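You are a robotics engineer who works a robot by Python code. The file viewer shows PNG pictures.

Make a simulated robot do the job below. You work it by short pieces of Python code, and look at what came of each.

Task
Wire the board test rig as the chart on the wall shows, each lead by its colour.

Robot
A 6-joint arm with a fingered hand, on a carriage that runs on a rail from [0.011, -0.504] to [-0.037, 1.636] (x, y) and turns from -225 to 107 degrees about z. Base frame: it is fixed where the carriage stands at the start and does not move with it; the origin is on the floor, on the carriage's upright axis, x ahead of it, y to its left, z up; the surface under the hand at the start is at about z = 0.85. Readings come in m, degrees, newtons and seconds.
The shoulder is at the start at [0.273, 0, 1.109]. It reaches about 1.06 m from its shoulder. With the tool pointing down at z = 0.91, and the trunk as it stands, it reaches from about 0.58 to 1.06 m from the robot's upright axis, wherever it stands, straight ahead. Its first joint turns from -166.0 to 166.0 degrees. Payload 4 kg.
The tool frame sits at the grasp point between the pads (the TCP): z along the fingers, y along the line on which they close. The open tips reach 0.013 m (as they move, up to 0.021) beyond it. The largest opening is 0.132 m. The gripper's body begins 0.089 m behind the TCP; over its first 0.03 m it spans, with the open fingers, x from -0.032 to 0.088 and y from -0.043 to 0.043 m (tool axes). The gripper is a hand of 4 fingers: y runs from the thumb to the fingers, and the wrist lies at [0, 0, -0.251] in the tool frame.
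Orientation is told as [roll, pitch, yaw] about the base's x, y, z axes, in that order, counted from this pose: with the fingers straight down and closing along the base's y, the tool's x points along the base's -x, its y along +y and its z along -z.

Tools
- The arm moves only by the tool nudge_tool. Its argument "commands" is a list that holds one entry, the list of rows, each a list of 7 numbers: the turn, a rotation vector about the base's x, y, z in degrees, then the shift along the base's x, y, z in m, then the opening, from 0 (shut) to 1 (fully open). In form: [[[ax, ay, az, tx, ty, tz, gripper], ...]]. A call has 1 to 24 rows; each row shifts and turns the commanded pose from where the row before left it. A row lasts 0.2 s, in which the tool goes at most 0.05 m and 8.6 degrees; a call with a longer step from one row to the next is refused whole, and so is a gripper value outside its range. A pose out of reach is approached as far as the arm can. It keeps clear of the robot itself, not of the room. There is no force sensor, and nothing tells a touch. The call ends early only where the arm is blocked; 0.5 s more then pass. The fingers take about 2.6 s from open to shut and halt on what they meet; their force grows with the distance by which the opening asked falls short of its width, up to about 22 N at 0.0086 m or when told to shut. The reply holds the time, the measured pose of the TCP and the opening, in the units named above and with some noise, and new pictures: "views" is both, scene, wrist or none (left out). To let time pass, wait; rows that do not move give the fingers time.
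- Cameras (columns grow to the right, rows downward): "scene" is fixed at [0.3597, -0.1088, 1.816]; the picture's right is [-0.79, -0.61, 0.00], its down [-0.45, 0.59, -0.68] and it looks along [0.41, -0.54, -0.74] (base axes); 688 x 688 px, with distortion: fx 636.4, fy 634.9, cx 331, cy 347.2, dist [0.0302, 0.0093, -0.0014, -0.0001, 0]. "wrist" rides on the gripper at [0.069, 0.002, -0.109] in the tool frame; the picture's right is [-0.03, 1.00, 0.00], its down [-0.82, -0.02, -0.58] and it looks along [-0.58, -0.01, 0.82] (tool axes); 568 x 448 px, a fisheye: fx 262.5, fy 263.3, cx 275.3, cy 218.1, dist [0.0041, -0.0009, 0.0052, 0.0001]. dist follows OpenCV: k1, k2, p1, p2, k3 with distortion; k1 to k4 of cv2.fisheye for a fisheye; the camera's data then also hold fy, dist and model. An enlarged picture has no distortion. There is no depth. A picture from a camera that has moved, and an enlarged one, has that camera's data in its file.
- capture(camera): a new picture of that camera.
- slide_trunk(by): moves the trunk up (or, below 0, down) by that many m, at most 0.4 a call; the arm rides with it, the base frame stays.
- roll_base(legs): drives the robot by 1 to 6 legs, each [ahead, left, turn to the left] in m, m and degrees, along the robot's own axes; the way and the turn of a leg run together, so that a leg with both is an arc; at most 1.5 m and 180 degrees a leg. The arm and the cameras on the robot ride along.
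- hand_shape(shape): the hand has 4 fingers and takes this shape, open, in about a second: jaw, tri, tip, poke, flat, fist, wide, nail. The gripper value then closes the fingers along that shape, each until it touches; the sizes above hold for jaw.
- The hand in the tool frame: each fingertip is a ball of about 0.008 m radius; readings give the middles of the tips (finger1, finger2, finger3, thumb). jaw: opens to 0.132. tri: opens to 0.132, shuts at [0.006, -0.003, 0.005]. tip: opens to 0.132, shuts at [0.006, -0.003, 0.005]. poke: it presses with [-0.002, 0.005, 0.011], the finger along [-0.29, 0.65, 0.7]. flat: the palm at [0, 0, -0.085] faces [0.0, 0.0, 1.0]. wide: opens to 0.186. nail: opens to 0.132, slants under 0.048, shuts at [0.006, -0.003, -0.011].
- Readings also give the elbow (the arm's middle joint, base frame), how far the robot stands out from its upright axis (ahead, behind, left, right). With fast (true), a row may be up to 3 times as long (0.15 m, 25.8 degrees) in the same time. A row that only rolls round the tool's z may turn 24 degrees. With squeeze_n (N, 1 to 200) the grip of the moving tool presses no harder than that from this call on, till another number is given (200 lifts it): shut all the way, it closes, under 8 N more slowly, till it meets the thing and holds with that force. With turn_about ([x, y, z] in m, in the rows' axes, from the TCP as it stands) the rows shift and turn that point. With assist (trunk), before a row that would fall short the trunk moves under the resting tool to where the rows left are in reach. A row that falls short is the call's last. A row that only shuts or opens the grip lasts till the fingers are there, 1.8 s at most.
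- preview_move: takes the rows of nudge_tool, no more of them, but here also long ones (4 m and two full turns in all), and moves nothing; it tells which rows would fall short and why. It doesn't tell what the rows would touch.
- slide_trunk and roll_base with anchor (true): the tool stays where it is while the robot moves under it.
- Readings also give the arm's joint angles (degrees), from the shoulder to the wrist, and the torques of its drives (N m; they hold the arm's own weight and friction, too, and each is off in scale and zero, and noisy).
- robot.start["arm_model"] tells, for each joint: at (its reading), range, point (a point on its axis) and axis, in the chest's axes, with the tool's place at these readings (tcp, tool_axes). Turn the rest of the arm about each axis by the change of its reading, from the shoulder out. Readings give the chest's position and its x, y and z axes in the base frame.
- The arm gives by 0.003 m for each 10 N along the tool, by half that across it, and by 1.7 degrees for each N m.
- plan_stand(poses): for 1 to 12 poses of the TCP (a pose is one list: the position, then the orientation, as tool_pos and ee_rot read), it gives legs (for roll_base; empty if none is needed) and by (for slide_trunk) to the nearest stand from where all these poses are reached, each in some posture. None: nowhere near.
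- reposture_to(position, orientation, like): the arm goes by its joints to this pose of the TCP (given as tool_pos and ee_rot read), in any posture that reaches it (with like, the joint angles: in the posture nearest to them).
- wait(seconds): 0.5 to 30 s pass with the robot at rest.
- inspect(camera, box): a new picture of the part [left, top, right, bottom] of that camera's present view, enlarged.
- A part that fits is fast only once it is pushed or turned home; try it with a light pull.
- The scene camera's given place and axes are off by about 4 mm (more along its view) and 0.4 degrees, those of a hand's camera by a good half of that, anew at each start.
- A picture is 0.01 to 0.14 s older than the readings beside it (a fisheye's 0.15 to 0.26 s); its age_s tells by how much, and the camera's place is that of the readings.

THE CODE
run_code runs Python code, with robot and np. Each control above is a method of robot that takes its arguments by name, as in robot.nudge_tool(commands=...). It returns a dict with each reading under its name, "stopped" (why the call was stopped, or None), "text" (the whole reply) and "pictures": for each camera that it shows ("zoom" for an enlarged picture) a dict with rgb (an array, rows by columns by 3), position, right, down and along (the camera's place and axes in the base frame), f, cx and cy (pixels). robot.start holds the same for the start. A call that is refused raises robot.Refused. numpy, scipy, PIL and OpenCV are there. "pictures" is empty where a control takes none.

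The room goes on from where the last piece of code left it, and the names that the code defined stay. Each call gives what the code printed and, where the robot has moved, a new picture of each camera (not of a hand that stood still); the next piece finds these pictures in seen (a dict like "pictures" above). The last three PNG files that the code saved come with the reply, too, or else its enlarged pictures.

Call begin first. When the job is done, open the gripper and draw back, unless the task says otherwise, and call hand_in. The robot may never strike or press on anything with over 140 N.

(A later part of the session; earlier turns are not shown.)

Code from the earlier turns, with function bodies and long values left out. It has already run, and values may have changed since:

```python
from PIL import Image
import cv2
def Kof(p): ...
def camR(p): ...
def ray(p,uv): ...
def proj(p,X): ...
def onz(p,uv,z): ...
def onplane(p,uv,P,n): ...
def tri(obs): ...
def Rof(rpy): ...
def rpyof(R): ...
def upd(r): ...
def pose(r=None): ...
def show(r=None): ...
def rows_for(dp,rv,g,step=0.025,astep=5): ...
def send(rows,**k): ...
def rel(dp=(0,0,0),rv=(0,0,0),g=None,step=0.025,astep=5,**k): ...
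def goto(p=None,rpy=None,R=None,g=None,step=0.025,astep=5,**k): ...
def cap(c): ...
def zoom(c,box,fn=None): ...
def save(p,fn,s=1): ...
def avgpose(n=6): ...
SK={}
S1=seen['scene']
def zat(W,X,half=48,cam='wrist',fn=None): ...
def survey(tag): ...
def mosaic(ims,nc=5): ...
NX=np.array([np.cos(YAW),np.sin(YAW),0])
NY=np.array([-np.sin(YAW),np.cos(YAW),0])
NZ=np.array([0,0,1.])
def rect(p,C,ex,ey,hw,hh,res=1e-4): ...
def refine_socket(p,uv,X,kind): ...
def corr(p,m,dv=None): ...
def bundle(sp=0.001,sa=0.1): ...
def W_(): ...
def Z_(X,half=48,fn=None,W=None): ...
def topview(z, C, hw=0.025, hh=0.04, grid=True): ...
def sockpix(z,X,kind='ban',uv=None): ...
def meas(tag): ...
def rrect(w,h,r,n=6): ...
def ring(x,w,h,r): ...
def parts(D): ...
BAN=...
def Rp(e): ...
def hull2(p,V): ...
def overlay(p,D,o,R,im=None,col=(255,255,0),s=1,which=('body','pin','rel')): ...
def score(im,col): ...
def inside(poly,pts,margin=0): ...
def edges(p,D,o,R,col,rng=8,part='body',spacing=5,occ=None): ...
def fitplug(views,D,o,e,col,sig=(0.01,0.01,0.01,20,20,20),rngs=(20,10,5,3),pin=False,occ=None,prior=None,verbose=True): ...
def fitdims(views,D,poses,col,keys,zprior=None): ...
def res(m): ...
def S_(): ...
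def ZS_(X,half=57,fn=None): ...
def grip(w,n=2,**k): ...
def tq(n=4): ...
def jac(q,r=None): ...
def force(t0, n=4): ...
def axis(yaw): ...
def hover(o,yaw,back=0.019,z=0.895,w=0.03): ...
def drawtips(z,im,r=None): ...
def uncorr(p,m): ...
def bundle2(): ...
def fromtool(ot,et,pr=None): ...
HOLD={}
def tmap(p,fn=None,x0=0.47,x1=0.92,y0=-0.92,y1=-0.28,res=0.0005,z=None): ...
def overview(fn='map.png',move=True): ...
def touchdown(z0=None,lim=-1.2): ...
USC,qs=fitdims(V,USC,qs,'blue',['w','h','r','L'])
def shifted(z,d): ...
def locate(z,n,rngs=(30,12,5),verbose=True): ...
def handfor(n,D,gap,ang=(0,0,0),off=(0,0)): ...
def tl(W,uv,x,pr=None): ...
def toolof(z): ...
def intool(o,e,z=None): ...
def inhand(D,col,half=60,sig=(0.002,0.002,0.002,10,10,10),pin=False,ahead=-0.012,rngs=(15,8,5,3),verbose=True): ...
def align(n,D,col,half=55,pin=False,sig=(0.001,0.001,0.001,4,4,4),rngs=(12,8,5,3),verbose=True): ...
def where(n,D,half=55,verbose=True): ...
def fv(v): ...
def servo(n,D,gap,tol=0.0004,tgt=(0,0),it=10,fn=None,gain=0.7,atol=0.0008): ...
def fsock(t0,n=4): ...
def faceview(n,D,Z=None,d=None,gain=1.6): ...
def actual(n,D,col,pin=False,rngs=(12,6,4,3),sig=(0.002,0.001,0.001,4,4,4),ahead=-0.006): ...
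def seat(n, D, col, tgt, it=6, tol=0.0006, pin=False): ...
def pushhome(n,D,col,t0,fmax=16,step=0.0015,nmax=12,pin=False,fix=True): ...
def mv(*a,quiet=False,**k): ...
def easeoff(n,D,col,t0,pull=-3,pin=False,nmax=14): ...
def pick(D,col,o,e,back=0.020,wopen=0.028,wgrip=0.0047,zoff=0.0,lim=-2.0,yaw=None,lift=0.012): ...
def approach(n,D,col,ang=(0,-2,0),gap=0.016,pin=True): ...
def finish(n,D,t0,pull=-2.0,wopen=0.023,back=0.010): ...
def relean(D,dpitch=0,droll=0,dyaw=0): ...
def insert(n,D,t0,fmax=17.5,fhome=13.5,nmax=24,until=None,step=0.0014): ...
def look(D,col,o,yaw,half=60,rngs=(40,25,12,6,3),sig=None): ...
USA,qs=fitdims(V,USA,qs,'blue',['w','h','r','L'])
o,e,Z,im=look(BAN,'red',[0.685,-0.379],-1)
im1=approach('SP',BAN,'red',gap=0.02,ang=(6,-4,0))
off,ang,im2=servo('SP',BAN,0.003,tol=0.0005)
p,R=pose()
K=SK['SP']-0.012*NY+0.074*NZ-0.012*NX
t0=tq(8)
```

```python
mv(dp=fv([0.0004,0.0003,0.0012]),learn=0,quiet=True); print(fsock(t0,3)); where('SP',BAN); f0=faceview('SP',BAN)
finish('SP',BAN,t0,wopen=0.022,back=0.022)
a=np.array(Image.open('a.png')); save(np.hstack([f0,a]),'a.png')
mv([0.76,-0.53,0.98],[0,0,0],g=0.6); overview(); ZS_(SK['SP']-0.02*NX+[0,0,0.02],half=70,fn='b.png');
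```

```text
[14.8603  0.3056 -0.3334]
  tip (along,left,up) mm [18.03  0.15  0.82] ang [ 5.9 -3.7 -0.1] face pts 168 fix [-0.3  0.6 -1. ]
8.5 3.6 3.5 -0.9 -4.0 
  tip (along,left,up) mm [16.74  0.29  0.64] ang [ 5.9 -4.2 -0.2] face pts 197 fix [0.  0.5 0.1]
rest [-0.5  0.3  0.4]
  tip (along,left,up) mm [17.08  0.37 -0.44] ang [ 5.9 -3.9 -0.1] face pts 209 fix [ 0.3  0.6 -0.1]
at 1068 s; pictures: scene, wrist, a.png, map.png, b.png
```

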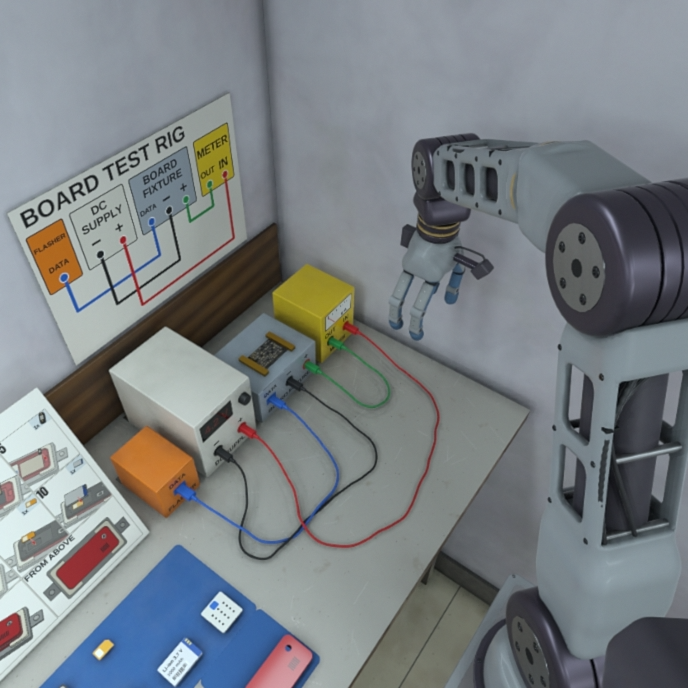

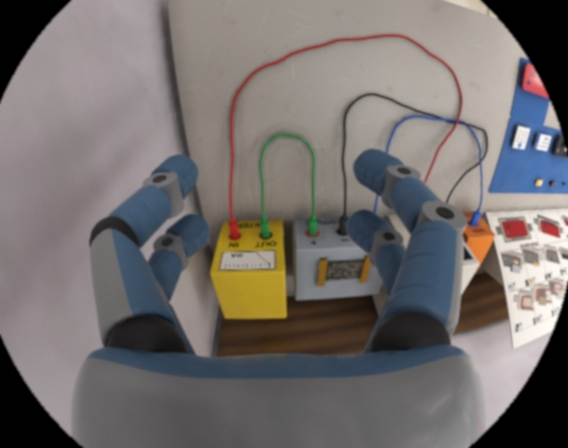

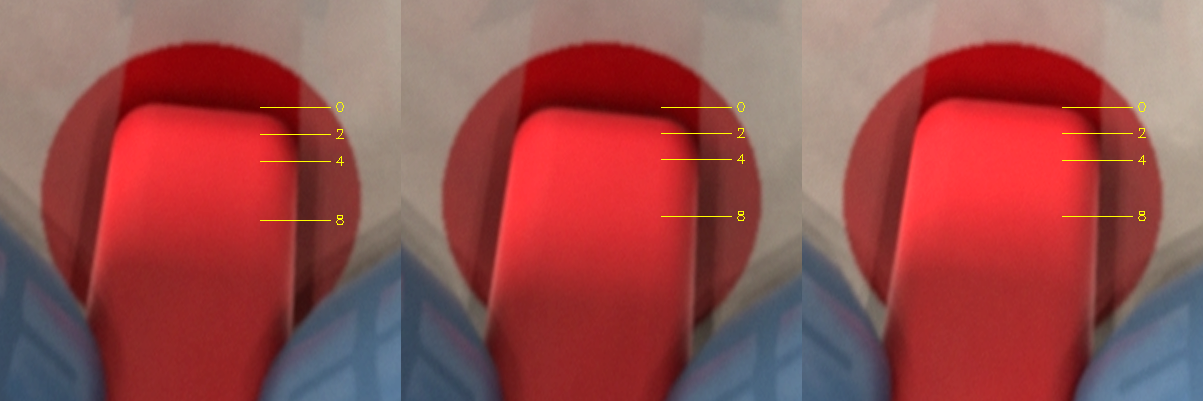

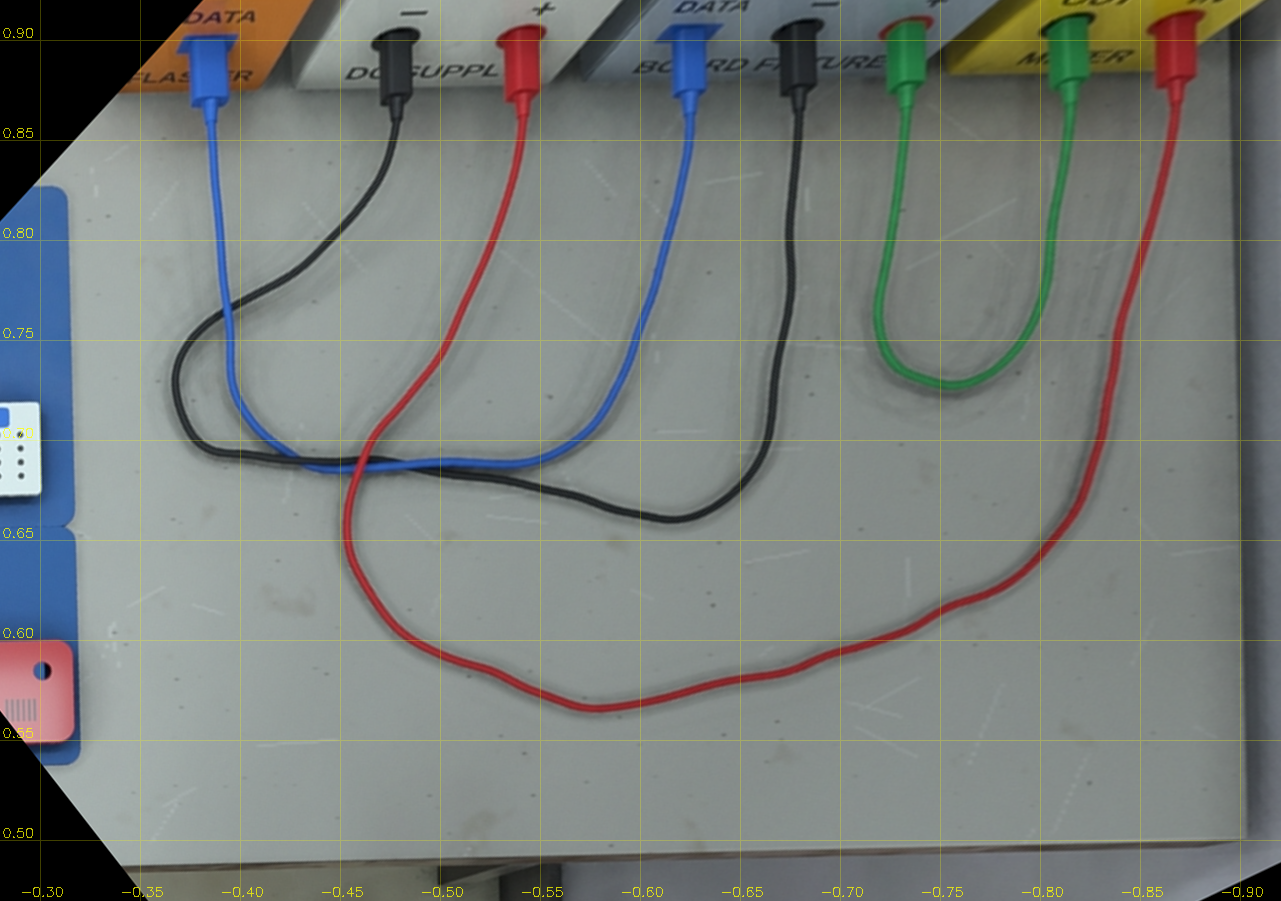

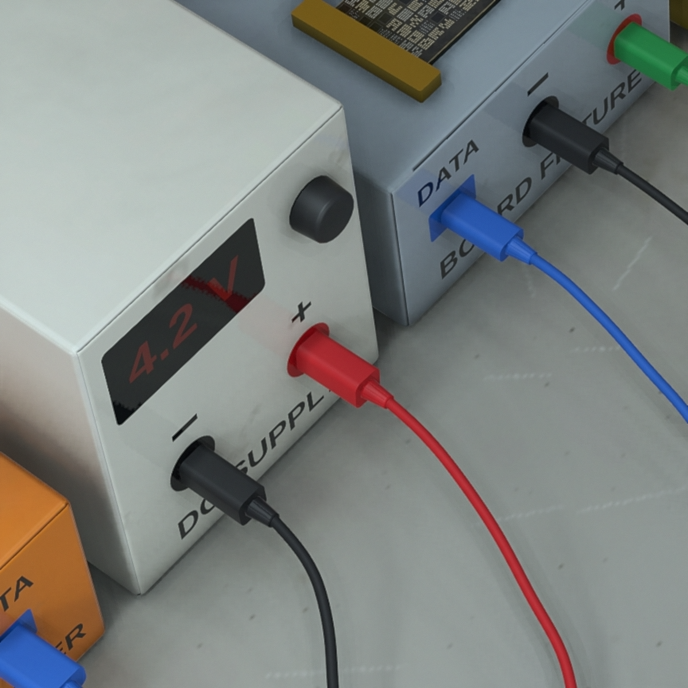

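```python
ims=[]
mv([0.76,-0.79,0.99],[0,0,1.3],g=0.5)
for y,ns in [(-0.805,['MI','MO']),(-0.68,['FP','FM']),(-0.60,['FD']),(-0.49,['SP','SM']),(-0.385,['FL'])]:
    mv([0.785,y,0.945],[0,0,1.3]); W=W_()
    for n in ns:
        D={'FD':USC,'FL':USA}.get(n,BAN); Z=Z_(SK[n],half=48,W=W); d,P=locate(Z,n,verbose=False)
        im=faceview(n,D,Z,d,gain=1.5); cv2.putText(im,n,(5,22),0,0.8,(255,255,255),2); ims.append(im)
save(mosaic(ims[::-1],4),'a.png')
mv([0.75,-0.42,1.02]); mv([0.66,-0.70,1.16],[0,0,0],g=1.0,step=0.035); grip(0.132); upd(robot.wait(seconds=3)); show()
S=cap('scene'); zoom('scene',[90,250,470,630],'b.png')
dif=np.abs(S['rgb'].astype(int)-S1['rgb'].astype(int)).max(2).astype(np.uint8); save(np.clip(dif.astype(int)*3,0,255).astype(np.uint8),'c.png')
```

```text
t 1088.4 p [0.6581, -0.6996, 1.1613] rpy [0.0, -0.1, 0.2] w 0.1304 q [34.9, 7.0, 0.0, 106.4, -0.1, 66.4, -124.2]
at 1088 s; pictures: scene, wrist, a.png, b.png, c.png
```

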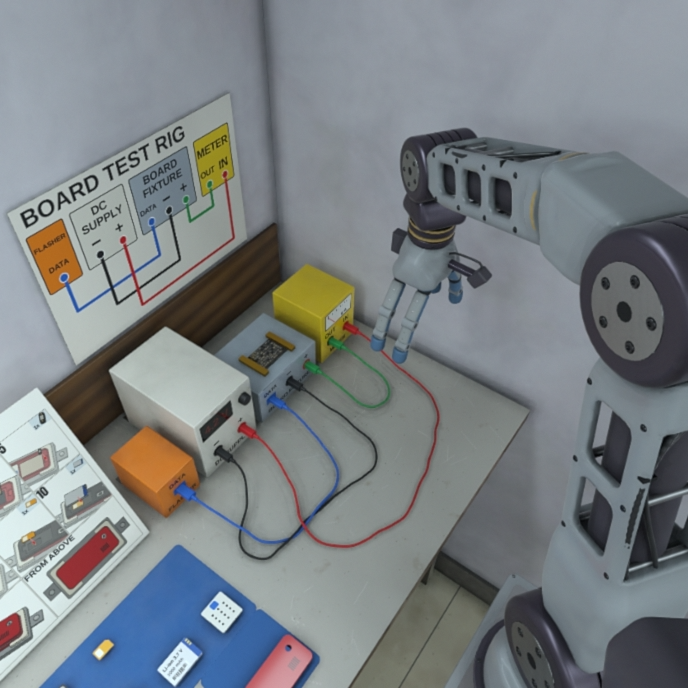

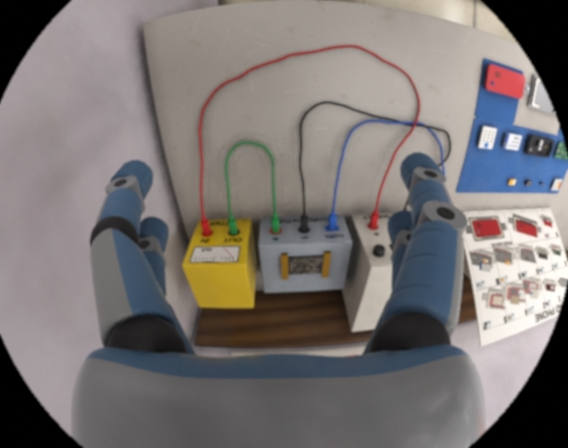

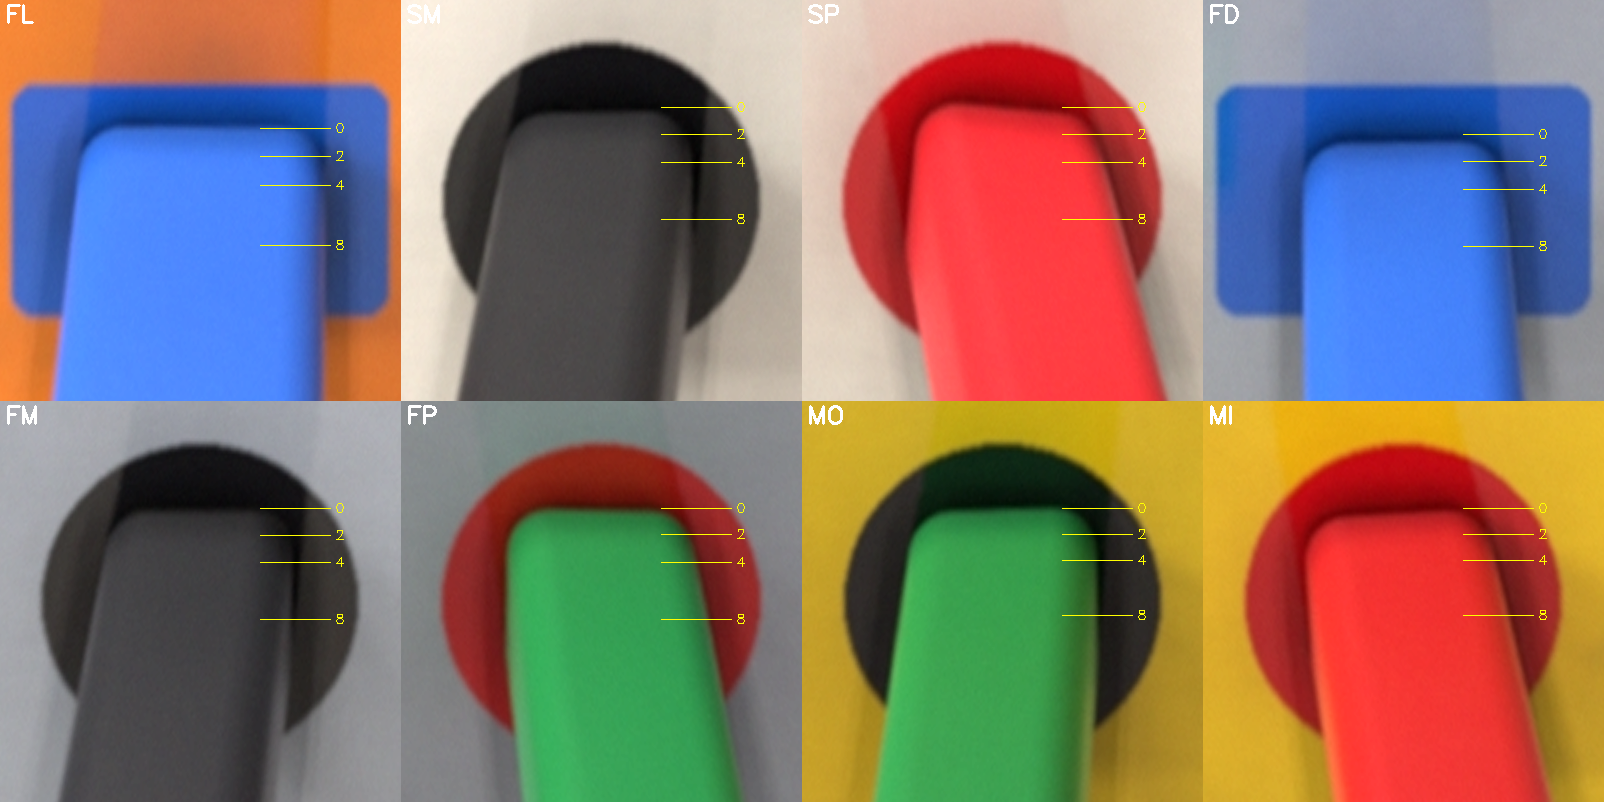

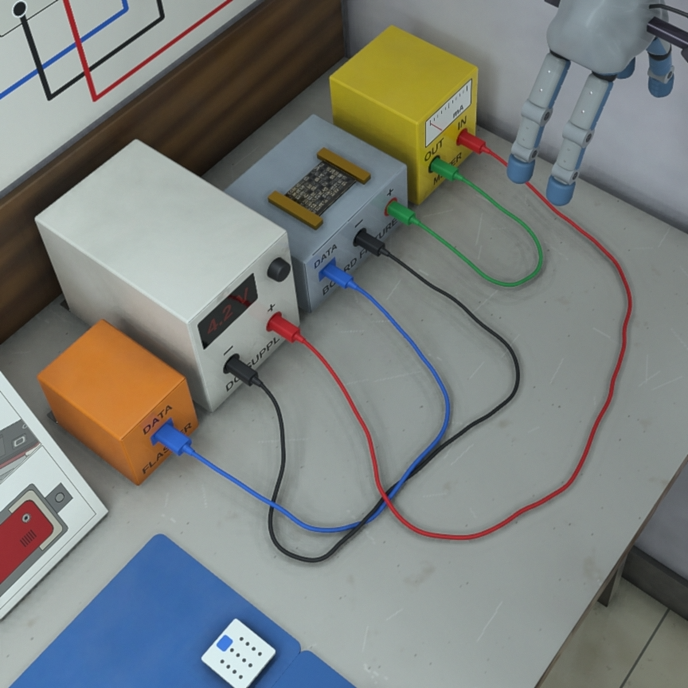

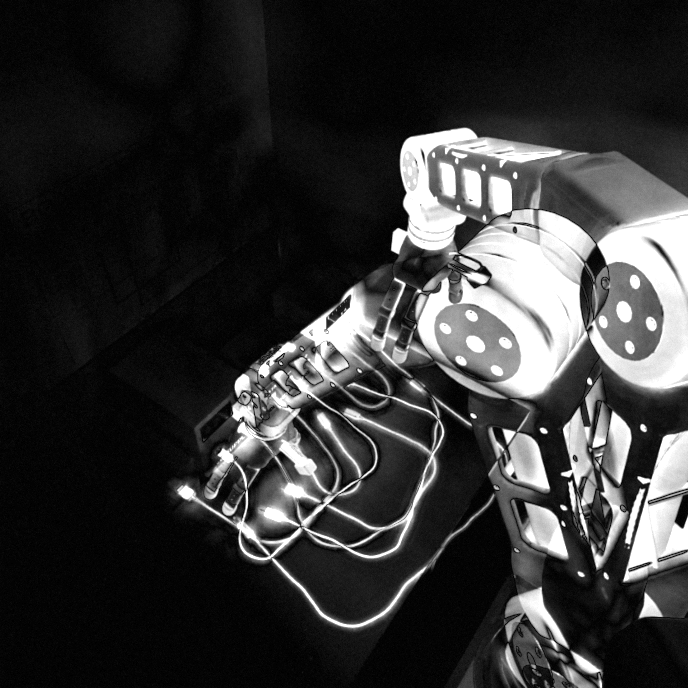

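```python
r = robot.capture(camera="scene")
from PIL import Image
Image.fromarray(r["pictures"]["scene"]["rgb"]).save("final_scene.png")
print(r["text"][:800])
```

```text
taken
at 1088 s; pictures: final_scene.png
```

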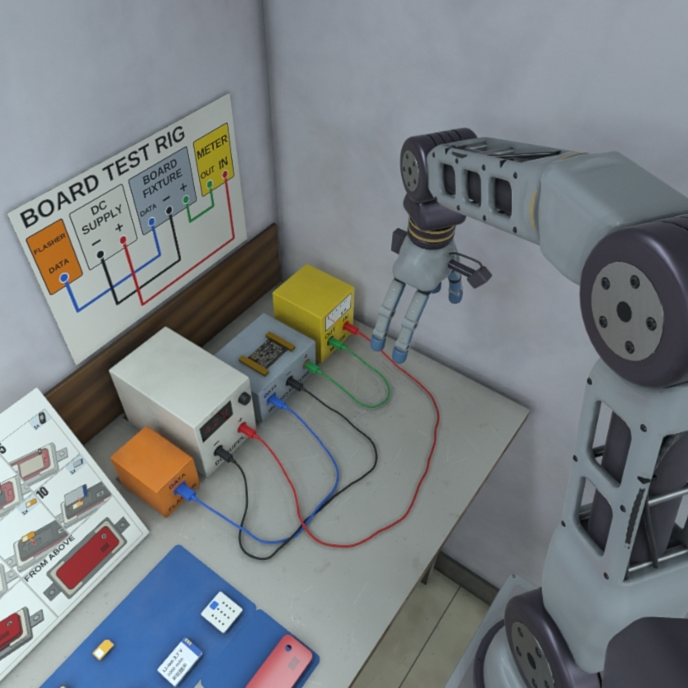

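Request:
hand_in()

```text
Handed in.
```

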